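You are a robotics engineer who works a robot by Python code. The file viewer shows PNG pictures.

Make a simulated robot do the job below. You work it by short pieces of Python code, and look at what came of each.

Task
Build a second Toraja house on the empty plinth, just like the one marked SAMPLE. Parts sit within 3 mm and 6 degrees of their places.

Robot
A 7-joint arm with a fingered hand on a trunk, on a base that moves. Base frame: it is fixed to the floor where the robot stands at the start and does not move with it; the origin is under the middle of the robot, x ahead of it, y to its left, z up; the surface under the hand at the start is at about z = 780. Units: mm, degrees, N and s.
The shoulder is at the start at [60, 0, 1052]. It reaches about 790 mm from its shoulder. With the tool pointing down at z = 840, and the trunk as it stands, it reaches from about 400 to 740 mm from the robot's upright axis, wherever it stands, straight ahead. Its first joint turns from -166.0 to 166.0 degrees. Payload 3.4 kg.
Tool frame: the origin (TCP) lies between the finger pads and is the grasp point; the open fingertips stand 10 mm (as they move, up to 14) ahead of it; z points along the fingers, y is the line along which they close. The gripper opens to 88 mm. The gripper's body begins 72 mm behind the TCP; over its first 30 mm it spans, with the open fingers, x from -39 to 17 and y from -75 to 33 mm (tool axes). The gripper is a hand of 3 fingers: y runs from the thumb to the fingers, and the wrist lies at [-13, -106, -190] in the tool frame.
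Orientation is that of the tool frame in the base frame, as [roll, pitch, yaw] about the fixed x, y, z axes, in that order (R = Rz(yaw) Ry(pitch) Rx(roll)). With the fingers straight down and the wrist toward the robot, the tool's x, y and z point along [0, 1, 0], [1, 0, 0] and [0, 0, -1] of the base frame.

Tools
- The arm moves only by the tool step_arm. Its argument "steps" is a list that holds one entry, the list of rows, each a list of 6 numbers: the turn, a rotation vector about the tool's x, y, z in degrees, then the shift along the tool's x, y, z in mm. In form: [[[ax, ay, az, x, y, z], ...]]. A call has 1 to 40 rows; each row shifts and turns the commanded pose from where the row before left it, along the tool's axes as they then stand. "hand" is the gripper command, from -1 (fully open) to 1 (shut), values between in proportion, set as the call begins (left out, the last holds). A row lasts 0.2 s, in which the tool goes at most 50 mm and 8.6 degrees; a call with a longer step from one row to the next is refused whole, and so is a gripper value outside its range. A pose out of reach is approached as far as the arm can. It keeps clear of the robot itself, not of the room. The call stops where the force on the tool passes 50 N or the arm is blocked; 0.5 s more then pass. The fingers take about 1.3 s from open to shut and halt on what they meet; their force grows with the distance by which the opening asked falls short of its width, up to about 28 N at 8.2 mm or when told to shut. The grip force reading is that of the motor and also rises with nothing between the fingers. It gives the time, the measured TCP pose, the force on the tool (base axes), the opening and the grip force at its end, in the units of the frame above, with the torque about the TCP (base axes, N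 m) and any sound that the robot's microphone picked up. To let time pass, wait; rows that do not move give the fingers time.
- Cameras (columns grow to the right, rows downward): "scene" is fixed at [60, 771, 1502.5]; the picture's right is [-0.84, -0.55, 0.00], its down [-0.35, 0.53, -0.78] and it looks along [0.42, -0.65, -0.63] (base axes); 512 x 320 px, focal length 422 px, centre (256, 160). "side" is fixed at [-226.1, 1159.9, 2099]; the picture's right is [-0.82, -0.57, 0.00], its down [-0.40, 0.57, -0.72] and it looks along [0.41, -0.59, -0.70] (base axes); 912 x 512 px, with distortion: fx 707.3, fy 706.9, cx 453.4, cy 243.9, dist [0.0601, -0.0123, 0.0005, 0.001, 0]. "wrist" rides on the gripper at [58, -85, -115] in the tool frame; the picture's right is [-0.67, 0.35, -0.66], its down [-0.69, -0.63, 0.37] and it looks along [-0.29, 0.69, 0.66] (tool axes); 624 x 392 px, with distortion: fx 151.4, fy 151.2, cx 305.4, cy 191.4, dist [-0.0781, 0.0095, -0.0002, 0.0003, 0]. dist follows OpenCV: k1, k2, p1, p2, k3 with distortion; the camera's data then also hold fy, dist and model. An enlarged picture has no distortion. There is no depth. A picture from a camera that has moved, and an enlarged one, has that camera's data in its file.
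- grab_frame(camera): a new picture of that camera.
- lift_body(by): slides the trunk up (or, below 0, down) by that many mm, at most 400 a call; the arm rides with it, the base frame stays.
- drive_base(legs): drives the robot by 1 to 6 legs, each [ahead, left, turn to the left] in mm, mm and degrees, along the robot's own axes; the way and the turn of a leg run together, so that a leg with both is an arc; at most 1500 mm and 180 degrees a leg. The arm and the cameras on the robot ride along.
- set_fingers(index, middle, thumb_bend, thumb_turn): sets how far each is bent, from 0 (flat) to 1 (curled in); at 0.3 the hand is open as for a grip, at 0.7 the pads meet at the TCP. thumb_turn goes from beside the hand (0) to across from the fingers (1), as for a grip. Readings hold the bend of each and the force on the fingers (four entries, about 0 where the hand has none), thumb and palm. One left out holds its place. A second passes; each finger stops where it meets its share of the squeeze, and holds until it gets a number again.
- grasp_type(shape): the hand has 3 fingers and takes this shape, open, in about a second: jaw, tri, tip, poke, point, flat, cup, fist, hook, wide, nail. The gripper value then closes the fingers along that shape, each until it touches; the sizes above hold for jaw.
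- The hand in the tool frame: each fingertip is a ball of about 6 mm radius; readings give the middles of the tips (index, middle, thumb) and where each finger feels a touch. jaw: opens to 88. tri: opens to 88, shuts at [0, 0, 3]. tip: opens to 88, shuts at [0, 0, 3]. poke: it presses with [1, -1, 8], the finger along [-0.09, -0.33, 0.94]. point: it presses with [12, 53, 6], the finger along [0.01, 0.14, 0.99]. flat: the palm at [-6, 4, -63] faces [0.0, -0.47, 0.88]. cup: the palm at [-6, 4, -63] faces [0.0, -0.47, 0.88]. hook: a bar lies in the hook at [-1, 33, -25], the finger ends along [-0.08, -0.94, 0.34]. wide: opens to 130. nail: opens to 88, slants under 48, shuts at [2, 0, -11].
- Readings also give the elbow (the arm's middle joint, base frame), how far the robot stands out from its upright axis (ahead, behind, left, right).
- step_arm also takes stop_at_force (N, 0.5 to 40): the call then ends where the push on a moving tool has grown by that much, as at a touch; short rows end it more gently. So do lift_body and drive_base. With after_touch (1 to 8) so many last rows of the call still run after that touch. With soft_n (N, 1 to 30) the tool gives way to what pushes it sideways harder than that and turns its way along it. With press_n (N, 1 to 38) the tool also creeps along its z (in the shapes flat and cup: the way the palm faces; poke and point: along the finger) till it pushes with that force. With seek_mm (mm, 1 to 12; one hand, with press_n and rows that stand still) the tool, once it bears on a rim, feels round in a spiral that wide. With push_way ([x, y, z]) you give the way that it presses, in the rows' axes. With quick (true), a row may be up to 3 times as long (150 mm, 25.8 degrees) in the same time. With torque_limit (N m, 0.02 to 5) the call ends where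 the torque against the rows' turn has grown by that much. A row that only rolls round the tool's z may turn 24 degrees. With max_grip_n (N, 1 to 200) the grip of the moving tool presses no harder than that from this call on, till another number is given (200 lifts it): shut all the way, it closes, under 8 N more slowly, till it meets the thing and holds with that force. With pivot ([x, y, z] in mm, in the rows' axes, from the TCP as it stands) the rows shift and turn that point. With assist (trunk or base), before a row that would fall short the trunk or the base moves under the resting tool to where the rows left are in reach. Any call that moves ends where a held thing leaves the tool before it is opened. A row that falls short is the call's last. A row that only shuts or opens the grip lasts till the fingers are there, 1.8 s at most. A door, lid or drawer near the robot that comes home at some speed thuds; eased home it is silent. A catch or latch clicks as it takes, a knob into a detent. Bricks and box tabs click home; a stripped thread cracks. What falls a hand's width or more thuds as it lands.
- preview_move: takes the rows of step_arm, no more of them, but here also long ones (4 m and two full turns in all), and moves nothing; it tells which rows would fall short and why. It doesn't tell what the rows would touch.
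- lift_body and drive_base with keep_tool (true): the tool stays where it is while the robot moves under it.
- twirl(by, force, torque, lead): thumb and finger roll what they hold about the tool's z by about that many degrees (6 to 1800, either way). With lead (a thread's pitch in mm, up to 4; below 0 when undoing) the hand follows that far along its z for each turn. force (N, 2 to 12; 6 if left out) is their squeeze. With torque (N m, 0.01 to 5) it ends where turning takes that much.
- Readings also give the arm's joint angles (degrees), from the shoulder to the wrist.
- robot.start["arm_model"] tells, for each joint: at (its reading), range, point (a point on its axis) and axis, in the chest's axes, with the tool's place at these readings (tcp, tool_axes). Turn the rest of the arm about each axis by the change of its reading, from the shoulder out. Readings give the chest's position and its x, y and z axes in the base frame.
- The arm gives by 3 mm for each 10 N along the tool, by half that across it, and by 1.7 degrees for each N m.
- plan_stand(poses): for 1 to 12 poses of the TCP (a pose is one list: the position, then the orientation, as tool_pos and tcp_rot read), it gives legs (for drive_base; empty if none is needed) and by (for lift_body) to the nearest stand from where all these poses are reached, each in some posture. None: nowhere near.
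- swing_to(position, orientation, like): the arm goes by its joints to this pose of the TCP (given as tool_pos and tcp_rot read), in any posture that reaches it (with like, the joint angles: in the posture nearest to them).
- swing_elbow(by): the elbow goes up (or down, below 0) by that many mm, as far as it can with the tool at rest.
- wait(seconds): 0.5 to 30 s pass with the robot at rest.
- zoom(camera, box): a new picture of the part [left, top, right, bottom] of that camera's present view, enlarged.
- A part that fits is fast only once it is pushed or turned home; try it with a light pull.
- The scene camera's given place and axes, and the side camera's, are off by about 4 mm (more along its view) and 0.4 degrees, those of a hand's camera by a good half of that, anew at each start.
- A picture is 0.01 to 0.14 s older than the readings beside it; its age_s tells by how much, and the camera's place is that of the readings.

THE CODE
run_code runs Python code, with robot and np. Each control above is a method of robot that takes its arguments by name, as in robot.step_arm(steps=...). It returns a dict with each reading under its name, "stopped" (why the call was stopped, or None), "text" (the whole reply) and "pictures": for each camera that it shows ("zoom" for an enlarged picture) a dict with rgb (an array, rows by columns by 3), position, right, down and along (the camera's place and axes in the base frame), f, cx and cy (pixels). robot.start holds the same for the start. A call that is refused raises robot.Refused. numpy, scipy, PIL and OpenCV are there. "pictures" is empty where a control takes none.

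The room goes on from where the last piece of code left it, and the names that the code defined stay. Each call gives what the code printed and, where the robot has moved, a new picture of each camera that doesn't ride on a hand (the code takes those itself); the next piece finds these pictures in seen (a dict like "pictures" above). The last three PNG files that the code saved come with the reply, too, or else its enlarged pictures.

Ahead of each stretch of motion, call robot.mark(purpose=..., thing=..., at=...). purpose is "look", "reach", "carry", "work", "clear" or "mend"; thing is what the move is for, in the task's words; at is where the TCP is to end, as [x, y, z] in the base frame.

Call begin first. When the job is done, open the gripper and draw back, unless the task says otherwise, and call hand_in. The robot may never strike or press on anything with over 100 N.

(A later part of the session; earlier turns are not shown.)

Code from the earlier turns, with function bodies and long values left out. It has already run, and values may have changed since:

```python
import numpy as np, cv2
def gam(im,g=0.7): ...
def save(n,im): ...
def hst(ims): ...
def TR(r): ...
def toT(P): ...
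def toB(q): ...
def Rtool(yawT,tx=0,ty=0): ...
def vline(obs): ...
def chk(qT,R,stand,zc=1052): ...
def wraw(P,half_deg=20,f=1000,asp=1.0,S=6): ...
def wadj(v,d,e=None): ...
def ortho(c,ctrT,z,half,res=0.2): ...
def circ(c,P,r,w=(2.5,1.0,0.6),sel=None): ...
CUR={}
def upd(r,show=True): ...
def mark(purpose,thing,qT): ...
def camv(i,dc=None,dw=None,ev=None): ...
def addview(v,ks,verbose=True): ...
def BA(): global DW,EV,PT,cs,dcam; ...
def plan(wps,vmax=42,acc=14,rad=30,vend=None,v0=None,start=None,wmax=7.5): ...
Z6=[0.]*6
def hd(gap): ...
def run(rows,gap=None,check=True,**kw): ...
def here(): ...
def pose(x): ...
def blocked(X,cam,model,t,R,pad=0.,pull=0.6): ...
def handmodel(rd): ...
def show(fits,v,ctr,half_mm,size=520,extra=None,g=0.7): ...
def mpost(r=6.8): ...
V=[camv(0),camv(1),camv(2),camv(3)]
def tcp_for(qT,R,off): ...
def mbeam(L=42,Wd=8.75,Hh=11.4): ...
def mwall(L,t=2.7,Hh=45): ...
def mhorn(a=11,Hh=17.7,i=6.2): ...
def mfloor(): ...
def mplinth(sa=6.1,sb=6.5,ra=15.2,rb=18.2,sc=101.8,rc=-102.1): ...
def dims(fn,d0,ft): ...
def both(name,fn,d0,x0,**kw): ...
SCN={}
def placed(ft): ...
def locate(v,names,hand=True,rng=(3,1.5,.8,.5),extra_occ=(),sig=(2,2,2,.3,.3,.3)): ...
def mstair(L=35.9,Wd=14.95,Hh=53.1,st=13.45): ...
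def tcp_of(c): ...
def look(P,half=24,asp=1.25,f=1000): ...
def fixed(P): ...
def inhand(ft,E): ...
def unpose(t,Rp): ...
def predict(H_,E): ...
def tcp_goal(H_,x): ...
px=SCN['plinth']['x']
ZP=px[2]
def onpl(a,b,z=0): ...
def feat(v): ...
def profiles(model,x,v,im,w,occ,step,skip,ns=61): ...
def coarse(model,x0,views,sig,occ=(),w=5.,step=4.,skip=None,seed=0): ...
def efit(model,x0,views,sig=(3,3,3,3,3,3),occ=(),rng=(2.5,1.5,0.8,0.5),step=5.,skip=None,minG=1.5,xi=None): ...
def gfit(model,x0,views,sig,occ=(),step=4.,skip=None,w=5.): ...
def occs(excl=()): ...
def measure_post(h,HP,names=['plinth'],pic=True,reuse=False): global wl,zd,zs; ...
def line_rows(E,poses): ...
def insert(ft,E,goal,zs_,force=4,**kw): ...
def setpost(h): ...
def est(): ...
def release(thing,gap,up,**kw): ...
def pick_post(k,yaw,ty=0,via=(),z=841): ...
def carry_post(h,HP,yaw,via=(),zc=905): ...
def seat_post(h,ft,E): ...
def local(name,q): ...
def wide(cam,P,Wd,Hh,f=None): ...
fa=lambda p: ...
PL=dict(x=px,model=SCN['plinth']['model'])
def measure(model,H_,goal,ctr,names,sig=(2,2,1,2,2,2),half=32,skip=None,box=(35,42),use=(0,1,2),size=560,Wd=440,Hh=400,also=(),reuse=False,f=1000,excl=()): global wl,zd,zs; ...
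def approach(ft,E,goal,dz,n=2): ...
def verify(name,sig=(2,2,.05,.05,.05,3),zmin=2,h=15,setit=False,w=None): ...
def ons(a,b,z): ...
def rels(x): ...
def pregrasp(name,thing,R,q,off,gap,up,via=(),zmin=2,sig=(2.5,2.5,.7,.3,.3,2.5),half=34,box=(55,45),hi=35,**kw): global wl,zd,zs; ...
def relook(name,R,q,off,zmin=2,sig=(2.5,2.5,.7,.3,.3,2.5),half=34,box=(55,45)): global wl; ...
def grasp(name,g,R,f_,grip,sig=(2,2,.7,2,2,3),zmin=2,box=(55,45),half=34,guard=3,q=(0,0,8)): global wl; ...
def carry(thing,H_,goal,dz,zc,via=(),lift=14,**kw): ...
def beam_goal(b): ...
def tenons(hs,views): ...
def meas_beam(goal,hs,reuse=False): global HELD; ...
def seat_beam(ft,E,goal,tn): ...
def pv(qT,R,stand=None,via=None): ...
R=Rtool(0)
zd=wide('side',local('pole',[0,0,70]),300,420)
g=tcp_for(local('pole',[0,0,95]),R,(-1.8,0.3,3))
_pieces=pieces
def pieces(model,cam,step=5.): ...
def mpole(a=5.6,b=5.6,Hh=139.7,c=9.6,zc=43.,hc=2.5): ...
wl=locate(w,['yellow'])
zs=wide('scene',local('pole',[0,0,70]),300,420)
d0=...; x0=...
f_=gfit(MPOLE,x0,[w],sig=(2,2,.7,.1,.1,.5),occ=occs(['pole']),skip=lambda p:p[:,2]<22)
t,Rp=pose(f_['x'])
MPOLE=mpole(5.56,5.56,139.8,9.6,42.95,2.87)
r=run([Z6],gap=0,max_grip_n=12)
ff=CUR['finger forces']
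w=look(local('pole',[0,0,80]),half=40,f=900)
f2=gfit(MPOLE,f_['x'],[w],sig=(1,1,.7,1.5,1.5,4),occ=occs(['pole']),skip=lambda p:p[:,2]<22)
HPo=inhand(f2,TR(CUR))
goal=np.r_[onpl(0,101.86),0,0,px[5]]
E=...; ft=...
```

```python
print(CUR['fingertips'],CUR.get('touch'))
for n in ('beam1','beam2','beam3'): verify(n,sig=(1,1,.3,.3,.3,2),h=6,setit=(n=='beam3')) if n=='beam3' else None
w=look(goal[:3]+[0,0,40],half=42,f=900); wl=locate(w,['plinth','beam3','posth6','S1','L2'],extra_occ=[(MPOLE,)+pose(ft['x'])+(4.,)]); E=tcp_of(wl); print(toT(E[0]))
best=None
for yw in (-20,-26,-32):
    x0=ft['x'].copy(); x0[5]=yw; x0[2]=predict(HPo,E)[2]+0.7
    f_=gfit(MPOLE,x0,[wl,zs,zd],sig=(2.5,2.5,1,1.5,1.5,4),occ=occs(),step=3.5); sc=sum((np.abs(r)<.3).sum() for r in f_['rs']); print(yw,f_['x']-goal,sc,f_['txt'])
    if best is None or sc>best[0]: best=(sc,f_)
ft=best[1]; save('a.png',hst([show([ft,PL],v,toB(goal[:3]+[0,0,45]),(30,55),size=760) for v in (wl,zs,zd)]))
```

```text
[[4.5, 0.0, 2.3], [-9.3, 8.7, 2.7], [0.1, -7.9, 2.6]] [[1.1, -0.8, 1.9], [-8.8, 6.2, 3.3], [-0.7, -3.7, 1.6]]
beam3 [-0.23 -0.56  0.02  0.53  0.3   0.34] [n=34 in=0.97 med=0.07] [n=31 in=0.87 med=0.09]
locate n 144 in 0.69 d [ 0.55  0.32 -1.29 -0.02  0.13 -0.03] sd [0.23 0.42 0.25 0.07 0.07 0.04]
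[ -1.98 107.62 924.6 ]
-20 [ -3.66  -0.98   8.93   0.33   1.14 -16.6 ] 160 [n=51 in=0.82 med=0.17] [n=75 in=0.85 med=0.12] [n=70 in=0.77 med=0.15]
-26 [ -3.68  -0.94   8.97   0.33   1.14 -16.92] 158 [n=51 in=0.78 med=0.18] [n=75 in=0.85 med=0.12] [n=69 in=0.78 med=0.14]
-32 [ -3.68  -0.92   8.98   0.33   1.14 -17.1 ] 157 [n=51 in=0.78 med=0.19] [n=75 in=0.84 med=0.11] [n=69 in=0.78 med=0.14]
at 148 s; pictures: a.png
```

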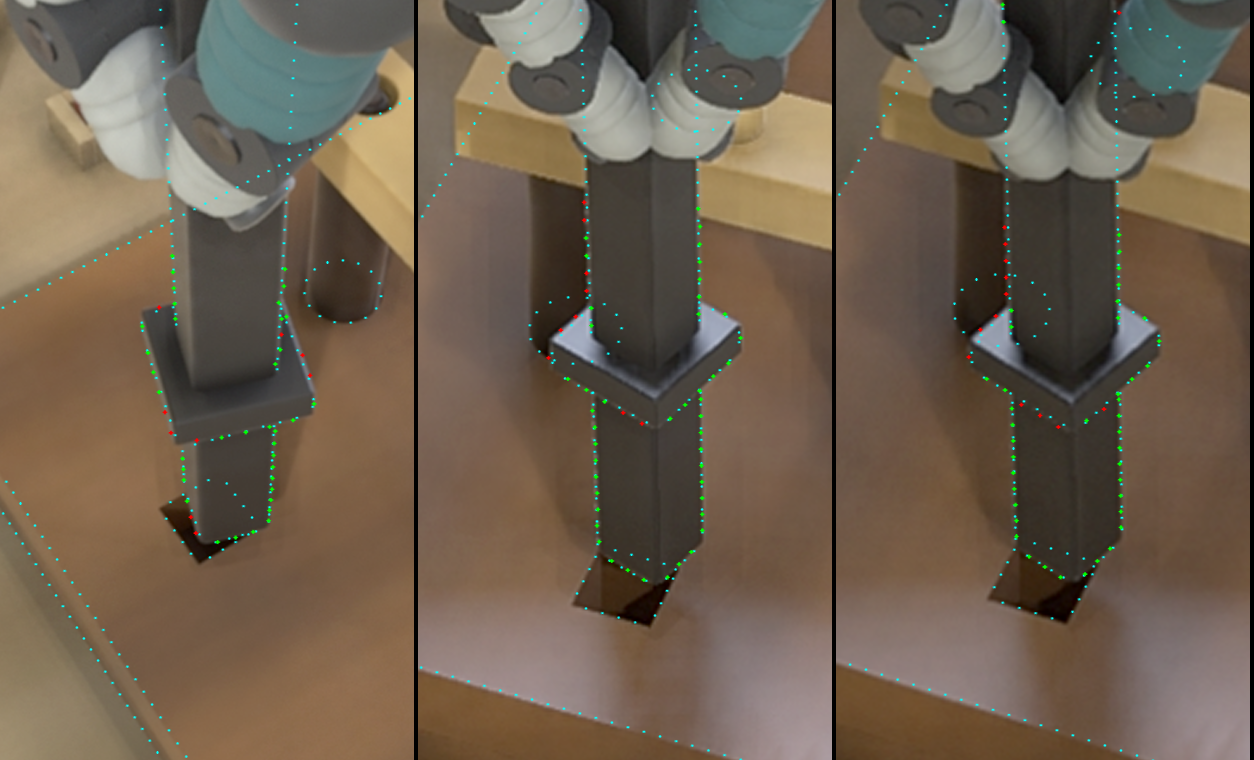

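```python
HPo=approach(ft,E,goal,2.5,n=4)
def meas_pole():
    global wl,zs,zd
    w=look(goal[:3]+[0,0,40],half=42,f=900); x0=predict(HPo,TR(CUR)); wl=locate(w,['plinth','beam3','posth6','posth3','L2'],extra_occ=[(MPOLE,)+pose(x0)+(4.,)]); E=tcp_of(wl)
    zs=wide('scene',goal[:3]+[0,0,55],320,480); zd=wide('side',goal[:3]+[0,0,55],320,480); x0=predict(HPo,E)
    ft=gfit(MPOLE,x0,[wl,zs,zd],sig=(1.5,1.5,1,1,1,3),occ=occs(),step=3.5); print(x0-goal,'\n',ft['x']-goal,ft['sd'],ft['txt'])
    save('a.png',hst([show([ft,PL],v,toB(goal[:3]+[0,0,25]),(24,36),size=620) for v in (wl,zs)])); return ft,E
ft,E=meas_pole()
```

```text
t=148.9 T=[ -1.82 108.6  920.6 ] yaw=21.0 rot=[179.5, 2.2, 123.6] F=[1.1, 0.2, -0.3] gap=2.8 ff=[2.9, 8.2, 0.0, 0.1, 9.3, 0.0] q=[9.2, -16.0, 7.7, 140.5, 36.9, 23.6, -52.8] stop=None
locate n 137 in 0.85 d [-0.78 -1.2  -0.37  0.17 -0.03  0.06] sd [0.22 0.27 0.26 0.05 0.07 0.04]
[-0.86 -0.3   4.6   0.28  0.18  0.22] 
 [ 1.05 -2.27  2.21 -0.85  0.02 -3.11] [0.04 0.06 0.08 0.05 0.03 0.29] [n=53 in=0.70 med=0.20] [n=76 in=0.72 med=0.14] [n=75 in=0.60 med=0.22]
at 149 s; pictures: scene, side, a.png
```

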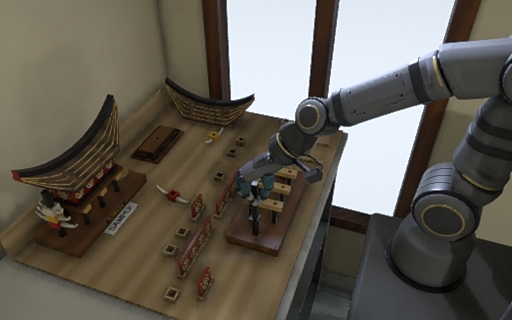

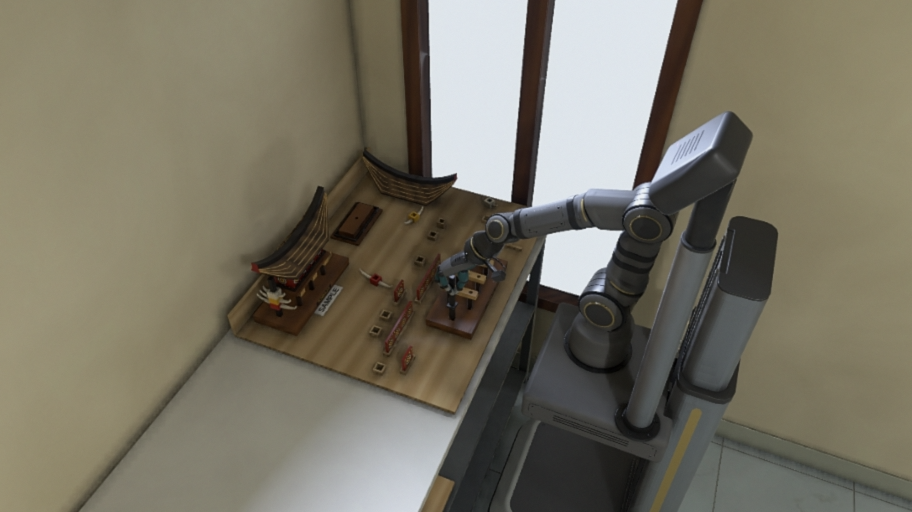

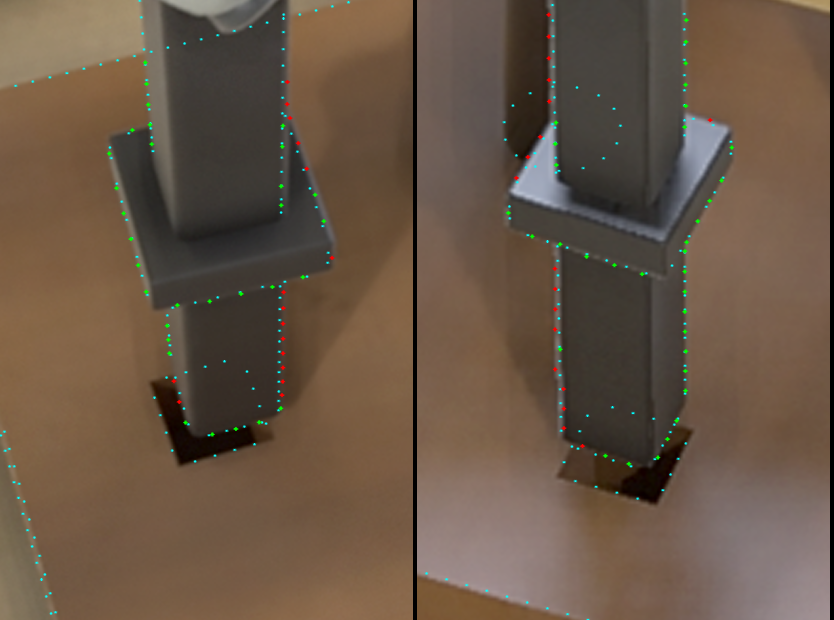

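```python
g2=goal.copy(); g2[5]-=0.5
HPo=insert(ft,E,g2,ZP+np.array([2,1.3,0,-2,-5,-9,-13,-15,-16.5]),force=3)
ft,E=meas_pole()
```

```text
t=150.6 T=[ -3.49 108.47 917.1 ] yaw=23.5 rot=[178.9, 1.6, 126.1] F=[-0.4, 0.6, 1.5] gap=3.9 ff=[3.0, 9.9, 0.0, 0.1, 10.5, 0.0] q=[6.5, -15.3, 3.8, 140.8, 41.0, 24.3, -60.2] stop=stopped in row 6: the force on the tool changed by as much as was asked; the commanded pose now lies on the row's line, as far along as the tool got
part z ~ 818.7
locate n 135 in 0.87 d [ 0.42 -0.73 -0.15  0.13 -0.06  0.2 ] sd [0.2  0.2  0.22 0.04 0.06 0.03]
[ 1.68 -0.59 -1.06 -0.11 -0.36 -0.46] 
 [ 0.78 -2.02 -0.68 -0.69 -0.29  0.18] [0.04 0.06 0.08 0.05 0.03 0.26] [n=50 in=0.70 med=0.14] [n=76 in=0.72 med=0.12] [n=72 in=0.76 med=0.13]
at 151 s; pictures: scene, side, a.png
```

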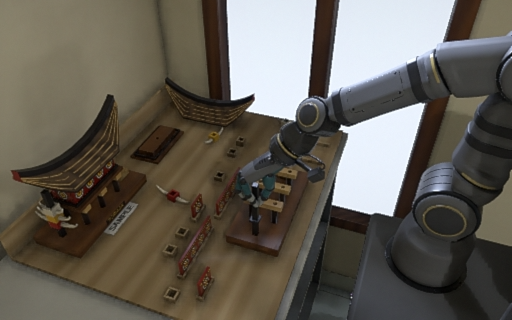

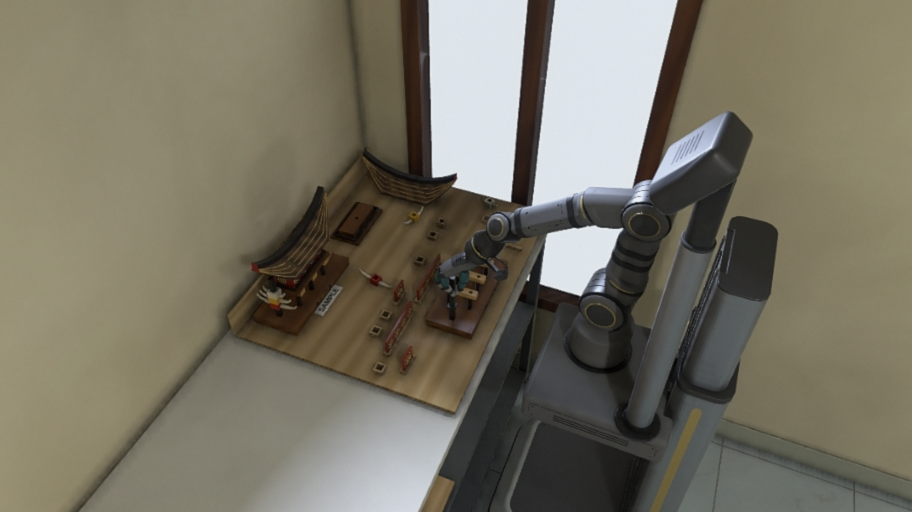

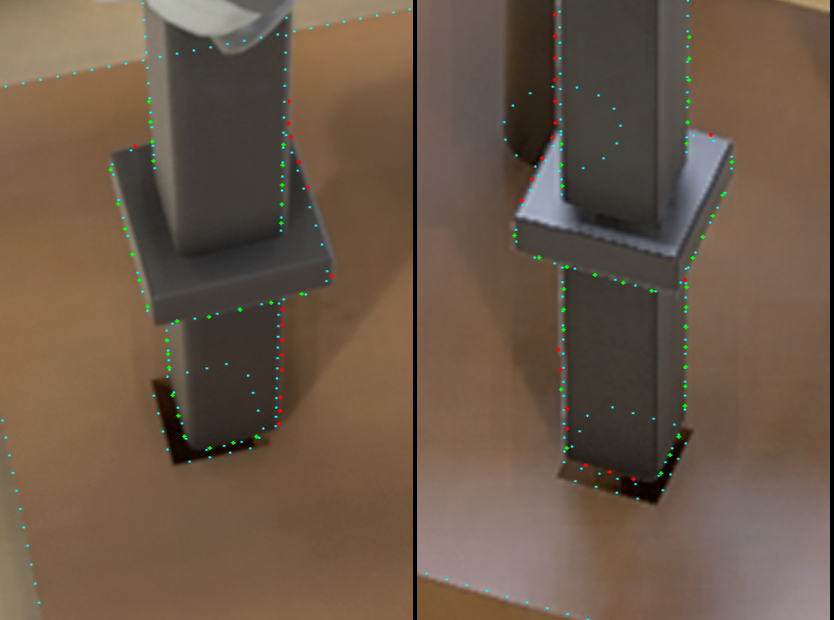

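```python
mark('mend','pole',toT(E[0])+[-0.8,2,-14])
p=toT(E[0]); d=goal[:3]-ft['x'][:3]; d[2]=0; HPo=inhand(ft,E)
run(line_rows(E,[(p+d*0.3+[0,0,2.5],E[1]),(p+d+[0,0,3.2],E[1]),(p+d+[0,0,1.8],E[1])]))
ft,E=meas_pole()
```

```text
t=151.5 T=[ -3.78 110.37 919.5 ] yaw=23.5 rot=[178.9, 1.5, 126.1] F=[0.0, 0.5, -0.2] gap=3.9 ff=[2.9, 9.8, 0.1, 0.0, 10.5, 0.1] q=[6.6, -15.8, 4.4, 140.9, 40.4, 24.4, -59.0] stop=None
locate n 139 in 0.87 d [-0.81 -1.28 -0.79  0.09  0.06  0.15] sd [0.21 0.22 0.23 0.04 0.06 0.03]
[-1.39 -0.36  0.82 -0.61 -0.12  0.13] 
 [-0.48  0.22  0.76 -0.77 -0.4   0.22] [0.04 0.06 0.08 0.05 0.03 0.27] [n=53 in=0.68 med=0.18] [n=77 in=0.75 med=0.13] [n=76 in=0.75 med=0.16]
at 151 s; pictures: scene, side, a.png
```

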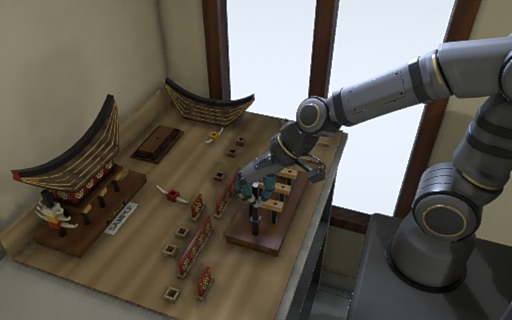

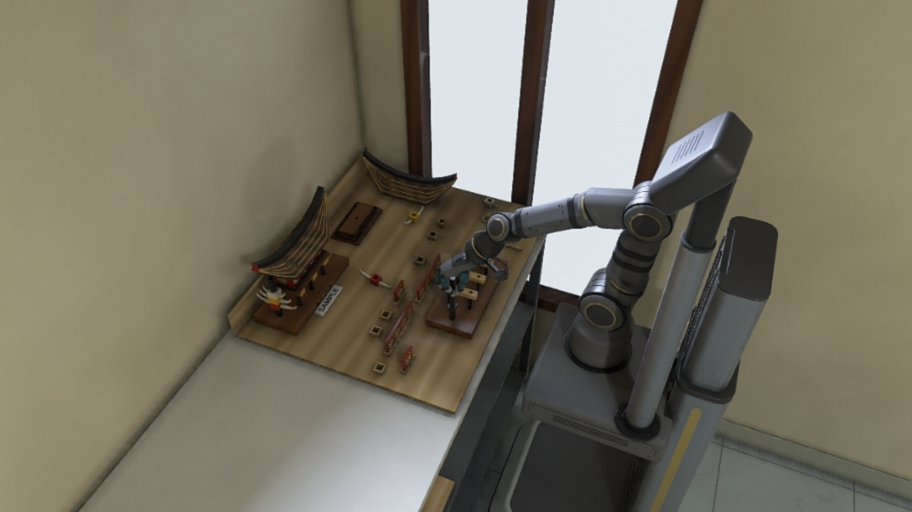

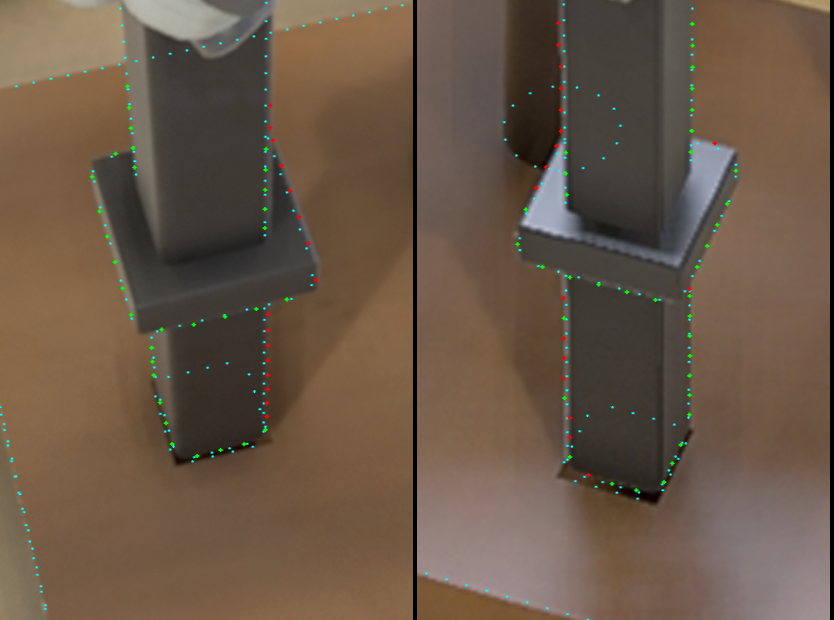

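```python
p=toT(E[0]); z0=CUR['tool_pos'][2]; HPo=inhand(ft,E)
r=run(line_rows(E,[(p+[0,0,-dz],E[1]) for dz in (1.5,3.5,6.5,10.5,14,16.5,18)]),stop_at_force=3.5); print(ft['x'][2]+r['tool_pos'][2]-z0)
```

```text
t=153.7 T=[ -3.55 110.94 903.2 ] yaw=23.6 rot=[179.0, 1.6, 126.2] F=[0.9, -0.2, 2.6] gap=5.0 ff=[2.1, 10.3, 0.0, 0.1, 10.4, 0.0] q=[4.3, -13.5, 2.4, 142.3, 44.8, 21.2, -64.1] stop=stopped in row 7: the force on the tool changed by as much as was asked; the commanded pose now lies on the row's line, as far along as the tool got
804.4207248944983
at 154 s; pictures: scene, side
```

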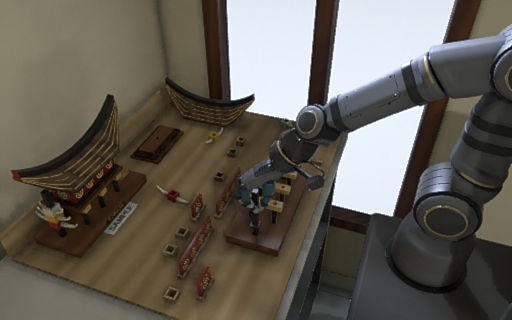

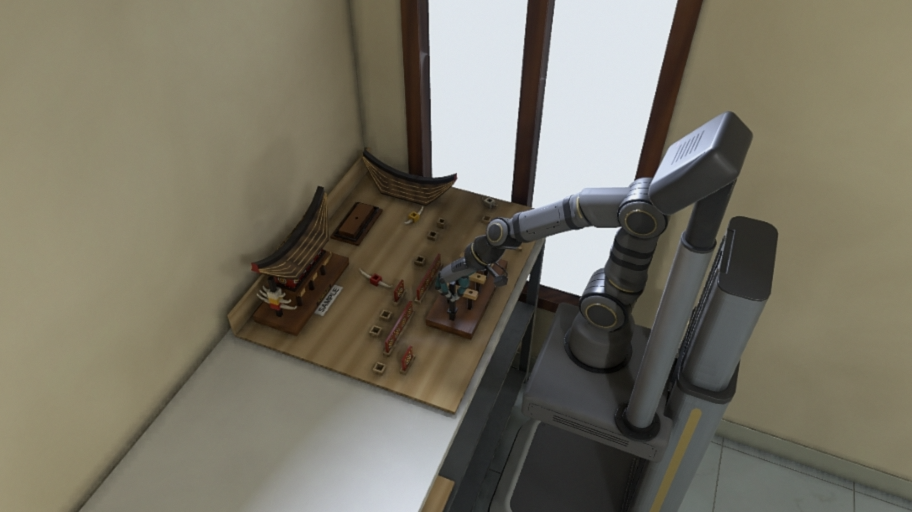

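```python
release('pole',32,64); SCN['pole']=dict(x=np.r_[goal[:2],ZP-14.3,0,0,0],model=MPOLE)
def mhorn(a=11.,Hh=17.5,i=6.25): return [('box',(0,0,Hh/2),(a,a,Hh/2)),('hole',(0,0,Hh/2),(i,i,Hh/2))]
def horns(L): return [('ball',(s*x,0,z),r) for s in(-1,1) for x,z,r in [(11+u*(L-11),8+9*u**3,6-3.5*u) for u in np.linspace(0.08,1,10)]]
HL={'red':52,'yellow':40,'white':28}
for n in HL: SCN[n]['model']=mhorn()+horns(HL[n])
R=Rtool(SCN['red']['x'][5]-90,0,25)
g,R,f_=pregrasp('red','red horn',R,[0,0,10.6],(-1.8,-0.3,3),36,26,via=[([90,95,972],Rtool(-15,0,5))],box=(45,40),hi=45)
```

```text
t=156.2 T=[ -3.26 110.87 967.  ] yaw=23.6 rot=[179.0, 1.6, 126.2] F=[0.3, -0.7, 0.0] gap=33.5 ff=[0.1, 0.0, 0.0, 0.0, 0.1, 0.1] q=[10.2, -21.0, 7.3, 135.3, 32.1, 34.0, -48.8] stop=None
t=161.0 T=[232.07  45.66 832.5 ] yaw=-101.9 rot=[179.9, -24.8, 0.8] F=[-0.1, 0.2, 0.1] gap=35.4 ff=[0.0, 0.1, 0.0, 0.1, 0.0, 0.1] q=[3.4, 54.5, 24.9, 69.4, -68.8, 73.2, 152.5] stop=None
red by reading [-1.11  0.    0.01 -0.02  0.   -0.17] [0.13 0.44 0.68 0.3  0.3  0.7 ] [n=12 in=1.00 med=0.03]
to go [ -2.71   0.88 -23.99] [[4.4, 24.4, 2.9], [-8.5, 24.3, 3.6], [-0.5, -25.1, 3.6]]
at 161 s; pictures: scene, side, a.png
```

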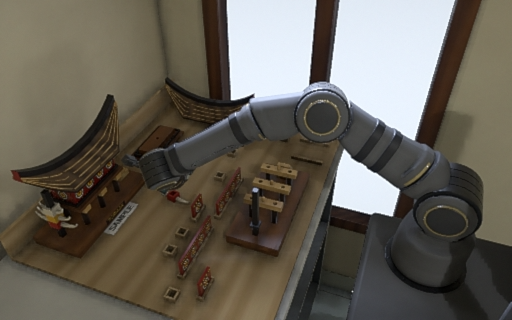

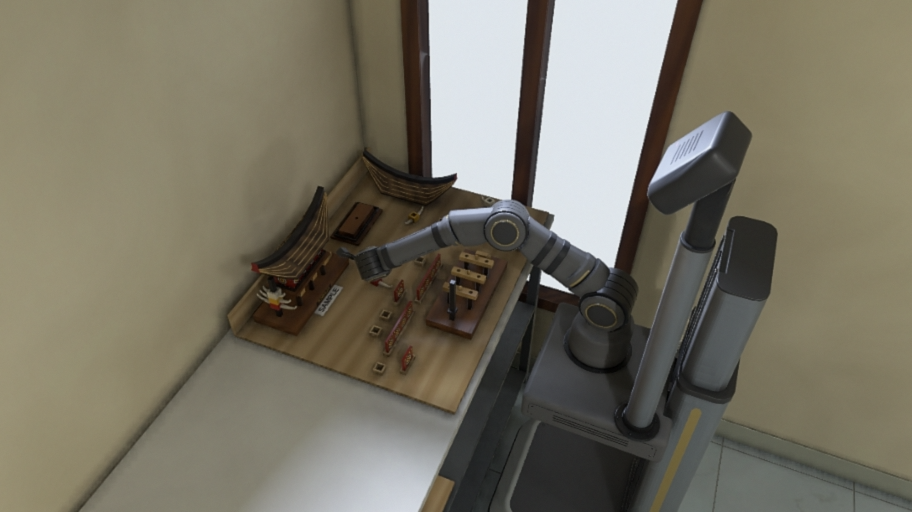

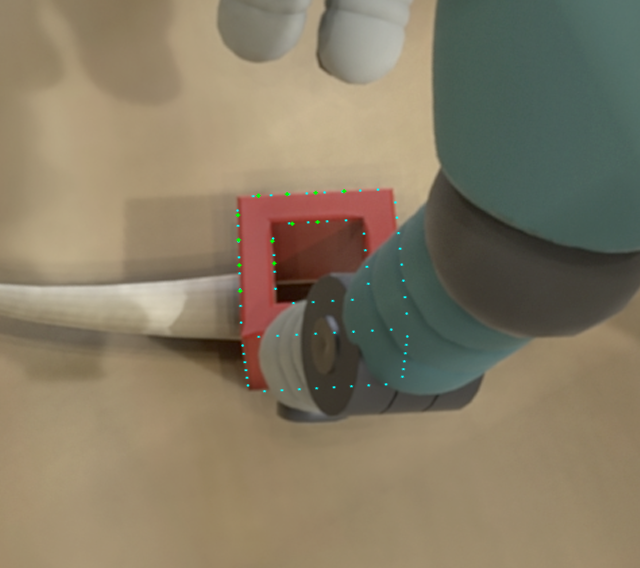

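```python
w=look([110,20,840],half=34,f=700,asp=1.5); wl=locate(w,['L1','S1','red','beam1','beam2','beam3'])
zs=wide('scene',goal[:3]+[0,0,65],320,480); zd=wide('side',goal[:3]+[0,0,65],320,480)
fp=gfit(MPOLE,SCN['pole']['x'],[zs,zd],sig=(.4,.4,.3,1.5,1.5,4),occ=occs(['pole']),skip=lambda p:p[:,2]<16); print(fp['x']-SCN['pole']['x'],fp['sd'],fp['txt'])
save('a.png',gam(w['rgb'])); save('b.png',show([fp],zs,toB(goal[:3]+[0,0,62]),(25,60),size=700))
```

```text
locate n 6 in 1.00 d [ 0.83  0.21  0.01  0.02 -0.05  0.06] sd [0.85 1.25 1.69 0.27 0.28 0.29]
[-0.12  0.45 -0.02  0.   -0.11 -0.75] [0.1  0.22 0.25 0.1  0.05 0.35] [n=70 in=0.79 med=0.16] [n=70 in=0.70 med=0.17]
at 161 s; pictures: a.png, b.png
```

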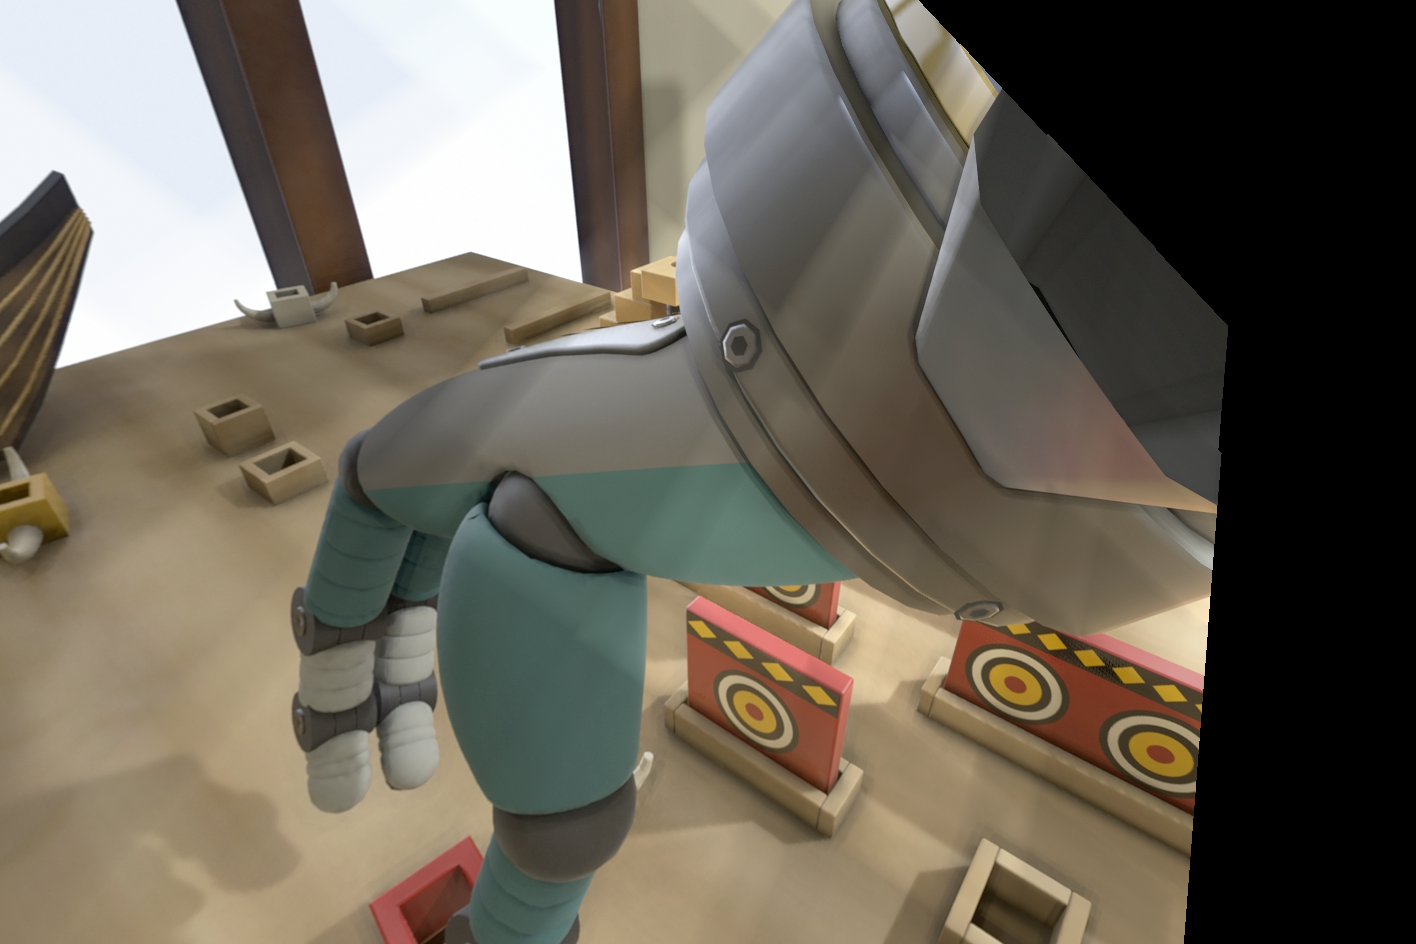

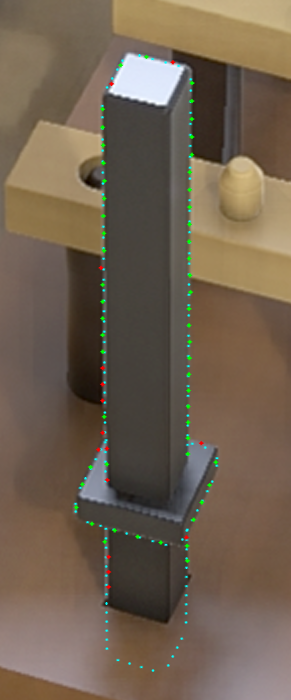

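```python
SCN['pole']['x']=np.r_[fp['x'][:2]-[0,0.15],ZP-14.3,0,0,fp['x'][5]]
def handmodel(rd):
    tp=np.array(rd['fingertips']); B=[]
    def chain(pts,rs):
        for a,b,r0,r1 in zip(pts[:-1],pts[1:],rs[:-1],rs[1:]):
            for u in np.linspace(0,1,8): B.append(('ball',np.array(a)*(1-u)+np.array(b)*u,r0*(1-u)+r1*u))
    chain([tp[0]+[0,-1,-1.5],(7,0.8*tp[0][1]+11,-8),(9,0.6*tp[0][1]+22,-28),(10,22,-72)],[6,8,9,11]); chain([tp[1]+[0,-1,-1.5],(-10,0.8*tp[1][1]+13,-6),(-12,0.6*tp[1][1]+32,-24),(-13,30,-72)],[6,8,9,11])
    chain([tp[2]+[0,0,-1],(0,0.85*tp[2][1]-10,-14),(0,0.55*tp[2][1]-20,-42),(0,-40,-75)],[7,9.5,11,17]); B.append(('box',(-11,-30,-105),(28,55,22)))
    return (B,)+TR(rd)
HH=grasp('red',g,R,f_,11,box=(40,32),half=26)
zs,zd=fixed(local('red',[0,0,10])); save('b.png',hst([gam(zs['rgb']),gam(zd['rgb'][96:416,200:712])]))
```

```text
t=162.7 T=[229.3   47.93 808.1 ] yaw=-101.9 rot=[179.9, -24.8, 0.8] F=[-0.6, 0.3, -0.6] gap=35.4 ff=[0.0, 0.0, 0.1, 0.0, 0.1, 0.0] q=[2.6, 56.7, 23.7, 70.0, -69.6, 71.3, 155.0] stop=None
t=164.2 T=[229.2   47.95 808.  ] yaw=-101.9 rot=[179.9, -24.8, 0.8] F=[0.5, -0.1, 0.3] gap=19.7 ff=[6.6, 3.4, 0.0, 0.0, 9.9, 0.0] q=[2.6, 56.7, 23.7, 70.0, -69.6, 71.3, 155.0] stop=None
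[[4.6, 14.4, 2.8], [-9.2, 15.3, 3.3], [0.3, -14.6, 2.3]] [[5.4, 12.4, 2.5], [-10.3, 12.0, 2.8], [-0.2, -10.2, 2.3]]
held [-0.3  -1.01  0.33  0.49 -0.25  1.24] [0.21 0.5  0.5  0.96 0.69 0.5 ] [n=24 in=1.00 med=0.07]
in hand [-5.56  2.06 12.02]
at 164 s; pictures: scene, side, a.png, b.png
```

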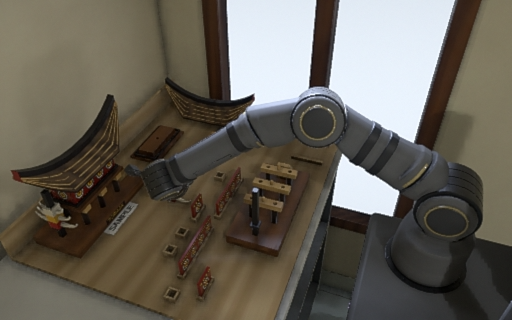

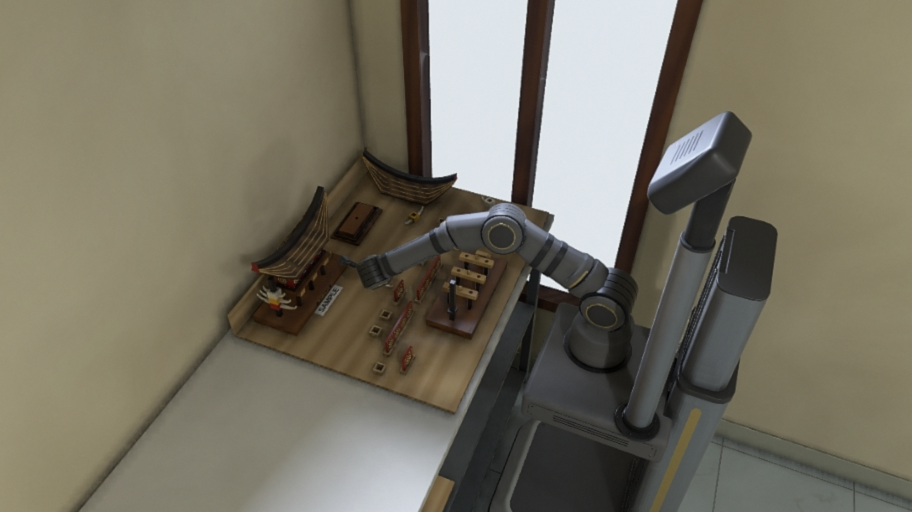

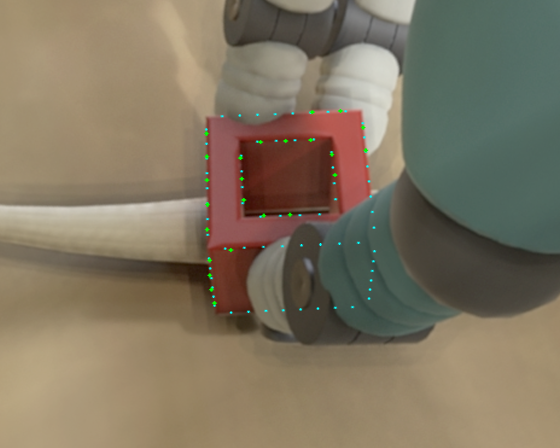

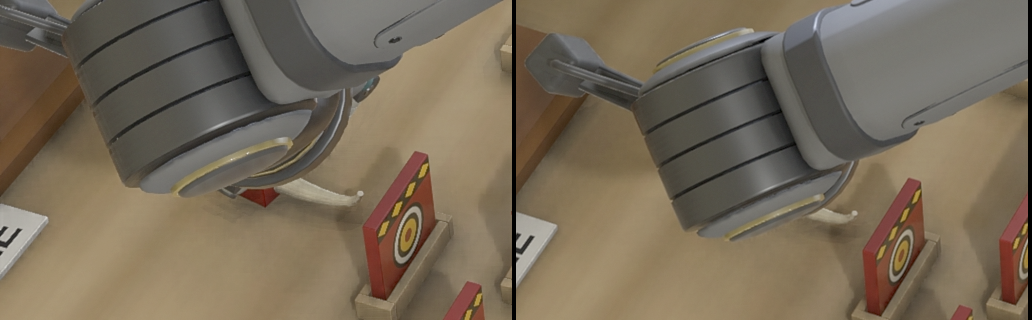

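```python
MH=SCN['red']['model']; del SCN['red']
for n in ('beam1','beam2'): SCN[n]['x']=SCN[n]['x']+{'beam1':[.75,-.7,0,0,0,.8],'beam2':[.25,-.85,0,0,0,-.5]}[n]
ZT=SCN['pole']['x'][2]+139.8; goal=np.r_[SCN['pole']['x'][:2],ZT,0,0,SCN['pole']['x'][5]]
carry('red horn',HH,goal,5,985)
def meas_horn(H_,sig=(.7,.7,.4,1.5,1.5,2),names=['plinth','beam3','beam2','beam1','pole','posth3','posth6'],usefixed=False):
    global wl,zs,zd
    w=look(goal[:3]+[0,-10,-50],half=38,f=1000); x0=predict(H_,TR(CUR)); wl=locate(w,names,extra_occ=[(MH,)+pose(x0)+(2.,)]); E=tcp_of(wl); x0=predict(H_,E)
    zs,zd=fixed(goal[:3]); ft=gfit(MH,x0,[wl]+([zs,zd] if usefixed else []),sig=sig,occ=[handmodel(CUR)],step=3); dd=lambda x:np.r_[x[:5]-goal[:5],(x[5]-goal[5]+90)%180-90]
    print('pred',dd(x0),'\nfit',dd(ft['x']),ft['sd'],ft['txt'])
    save('a.png',hst([show([ft,SCN['pole'],SCN['beam3'],PL],wl,toB(goal[:3]+[0,0,-15]),(45,45),size=700),show([ft,SCN['pole']],zs,toB(goal[:3]),(35,35),size=560)])); return ft,E
ft,E=meas_horn(HH)
```

```text
t=168.1 T=[ -1.44 103.91 963.5 ] yaw=-92.2 rot=[179.5, -24.8, 10.7] F=[0.2, -0.1, 0.7] gap=19.1 ff=[6.2, 3.5, 0.0, 0.0, 9.7, 0.0] q=[7.3, -8.0, 36.1, 127.2, -43.0, 67.7, 148.9] stop=None
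locate n 116 in 0.78 d [ 2.24  0.03  0.33  0.25  0.03 -0.02] sd [0.4  0.3  0.41 0.08 0.1  0.03]
pred [ 0.78 -0.94  4.74  0.48 -0.2  -0.49] 
fit [ 0.84  0.54  4.14 -1.14  0.42 -0.34] [0.15 0.28 0.3  0.53 0.56 0.4 ] [n=34 in=0.97 med=0.07]
at 168 s; pictures: scene, side, a.png
```

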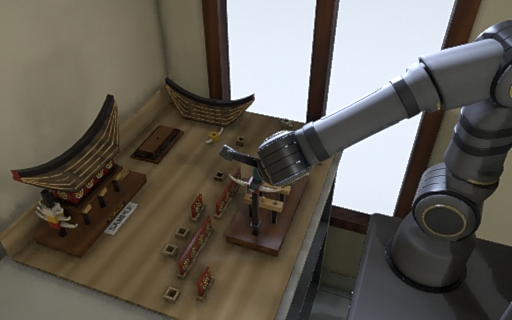

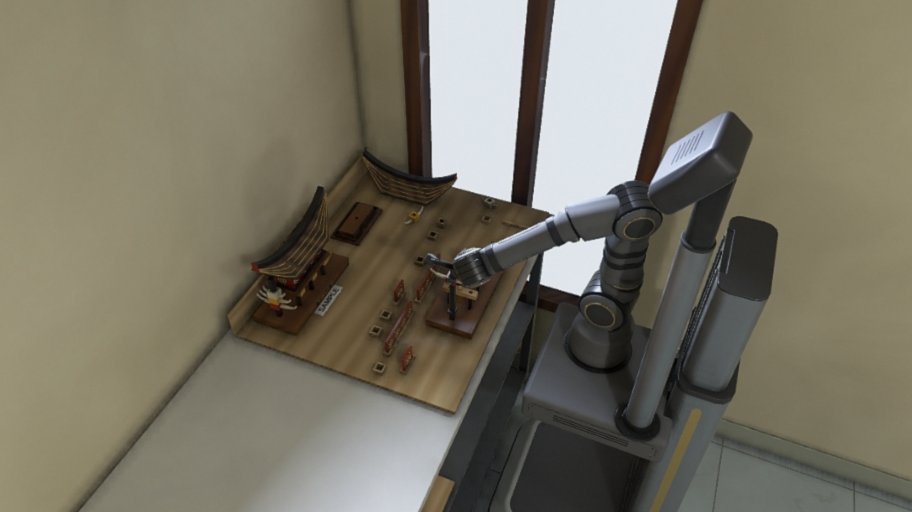

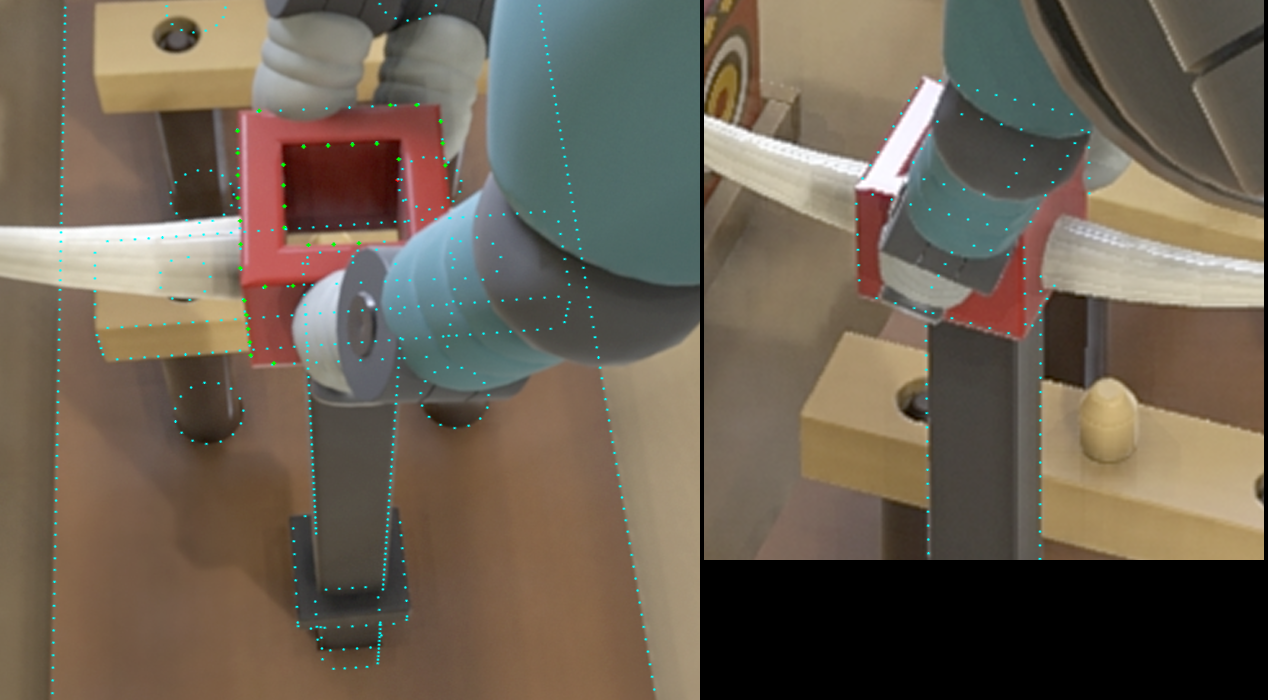

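```python
def fingers_only(rd):
    h=handmodel(rd); return ([m for m in h[0] if m[0]=='ball'],)+h[1:]
dd=lambda x:np.r_[x[:5]-goal[:5],(x[5]-goal[5]+90)%180-90]
ft=gfit(MH,ft['x'],[wl,zs,zd],sig=(.7,.7,.5,1.5,1.5,2),occ=[fingers_only(CUR)],step=3); print(dd(ft['x']),ft['sd'],ft['txt'])
def shift_to(ft,E,goal,dz,n=2):
    d=goal[:3]+[0,0,dz]-ft['x'][:3]; p=toT(E[0]); H_=inhand(ft,E)
    run(line_rows(E,[(p+d*u,E[1]) for u in np.linspace(0,1,n+1)[1:]])); return H_
HH=shift_to(ft,E,goal,1.2)
def meas_horn(H_,sig=(.7,.7,.4,1.5,1.5,2),names=['plinth','beam3','beam2','beam1','pole','posth3','posth6']):
    global wl,zs,zd
    w=look(goal[:3]+[0,-10,-50],half=38,f=1000); x0=predict(H_,TR(CUR)); wl=locate(w,[n for n in names if n in SCN],extra_occ=[(MH,)+pose(x0)+(2.,)]); E=tcp_of(wl); x0=predict(H_,E)
    zs,zd=fixed(goal[:3]); ft=gfit(MH,x0,[wl,zs,zd],sig=sig,occ=[fingers_only(CUR)],step=3)
    print('pred',dd(x0),'\nfit',dd(ft['x']),ft['sd'],ft['txt'])
    save('a.png',hst([show([ft,SCN['pole']],wl,toB(goal[:3]+[0,0,-5]),(28,32),size=560),show([ft,SCN['pole']],zs,toB(goal[:3]),(25,28),size=560)])); return ft,E
ft,E=meas_horn(HH)
```

```text
[ 0.9   0.26  3.45 -0.8   0.14 -0.86] [0.11 0.17 0.15 0.43 0.41 0.3 ] [n=34 in=0.97 med=0.07] [n=20 in=0.95 med=0.11] [n=19 in=0.89 med=0.14]
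t=168.9 T=[ -2.72 106.45 961.2 ] yaw=-92.2 rot=[179.5, -24.8, 10.7] F=[-0.1, -0.4, -0.6] gap=18.5 ff=[6.5, 3.1, 0.0, 0.1, 9.7, 0.0] q=[7.2, -8.0, 36.3, 127.7, -43.0, 67.5, 149.4] stop=None
locate n 111 in 0.76 d [ 1.25 -0.25 -0.77  0.07  0.   -0.09] sd [0.32 0.33 0.41 0.09 0.08 0.03]
pred [-1.54  2.3   0.34 -0.98  0.16 -0.92] 
fit [-0.24  1.04  1.22  0.72 -0.35 -1.09] [0.11 0.21 0.15 0.54 0.39 0.3 ] [n=32 in=0.88 med=0.11] [n=20 in=0.90 med=0.09] [n=20 in=0.95 med=0.13]
at 169 s; pictures: scene, side, a.png
```

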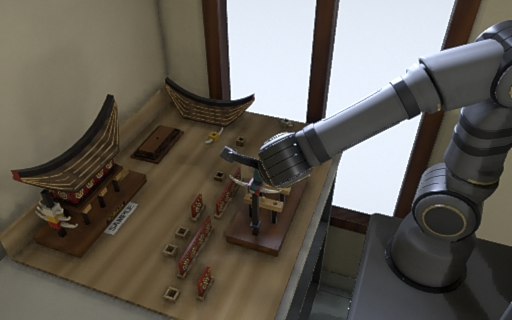

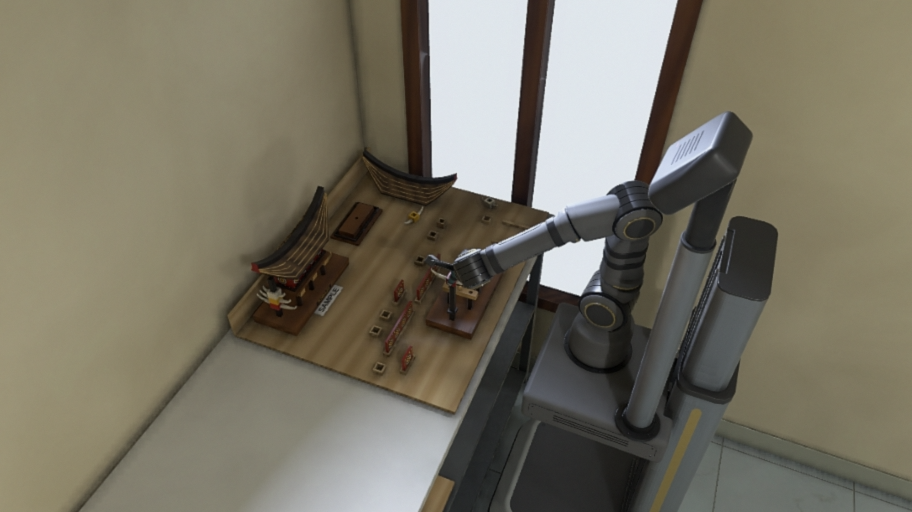

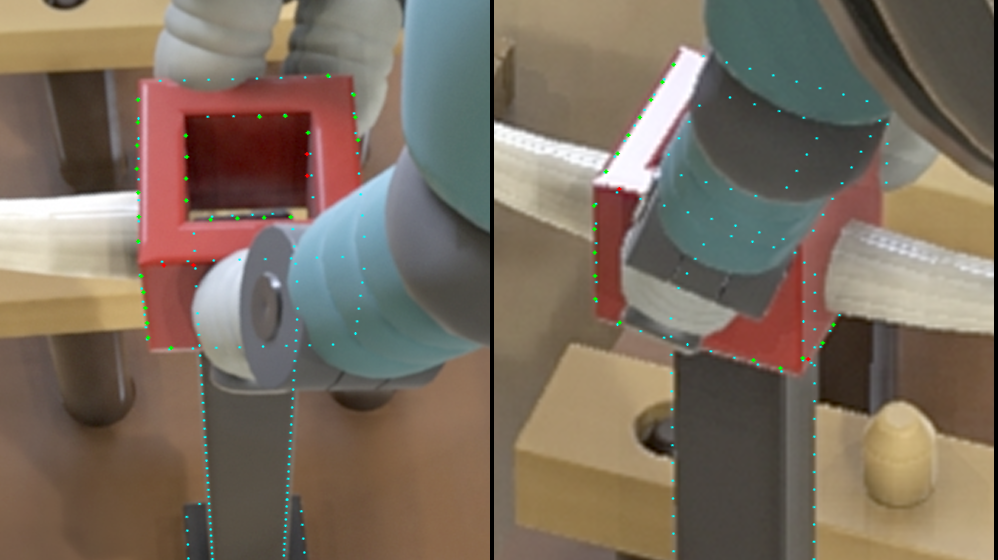

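```python
ZC=SCN['pole']['x'][2]+45.8
def thread(ft,E,zend,frac=0.85,force=2.5):
    d=(goal[:3]-ft['x'][:3])*frac; d[2]=0; p=toT(E[0]); z=ft['x'][2]; z0=CUR['tool_pos'][2]
    dz=[0.3,1.2,2.8,5.5]+list(np.arange(10,z-zend-2,5.))+[z-zend]
    r=run(line_rows(E,[(p+d-[0,0,k],E[1]) for k in dz]),stop_at_force=force); zz=z+r['tool_pos'][2]-z0; print('base z',zz,'top of pole',ZT); return zz
HH=inhand(ft,E); zz=thread(ft,E,ZC+10)
w=look(goal[:3]-[0,0,60],half=40,f=700); save('a.png',gam(w['rgb'])[::1,::1])
```

```text
t=173.4 T=[ -2.53 103.64 876.8 ] yaw=-92.3 rot=[179.6, -24.8, 10.5] F=[-0.5, -0.7, -0.9] gap=18.5 ff=[6.4, 3.2, 0.0, 0.0, 9.6, 0.0] q=[5.9, 6.2, 37.3, 133.8, -56.6, 61.9, 169.4] stop=None
base z 862.2817487286645 top of pole 945.4638444866678
at 173 s; pictures: scene, side, a.png
```

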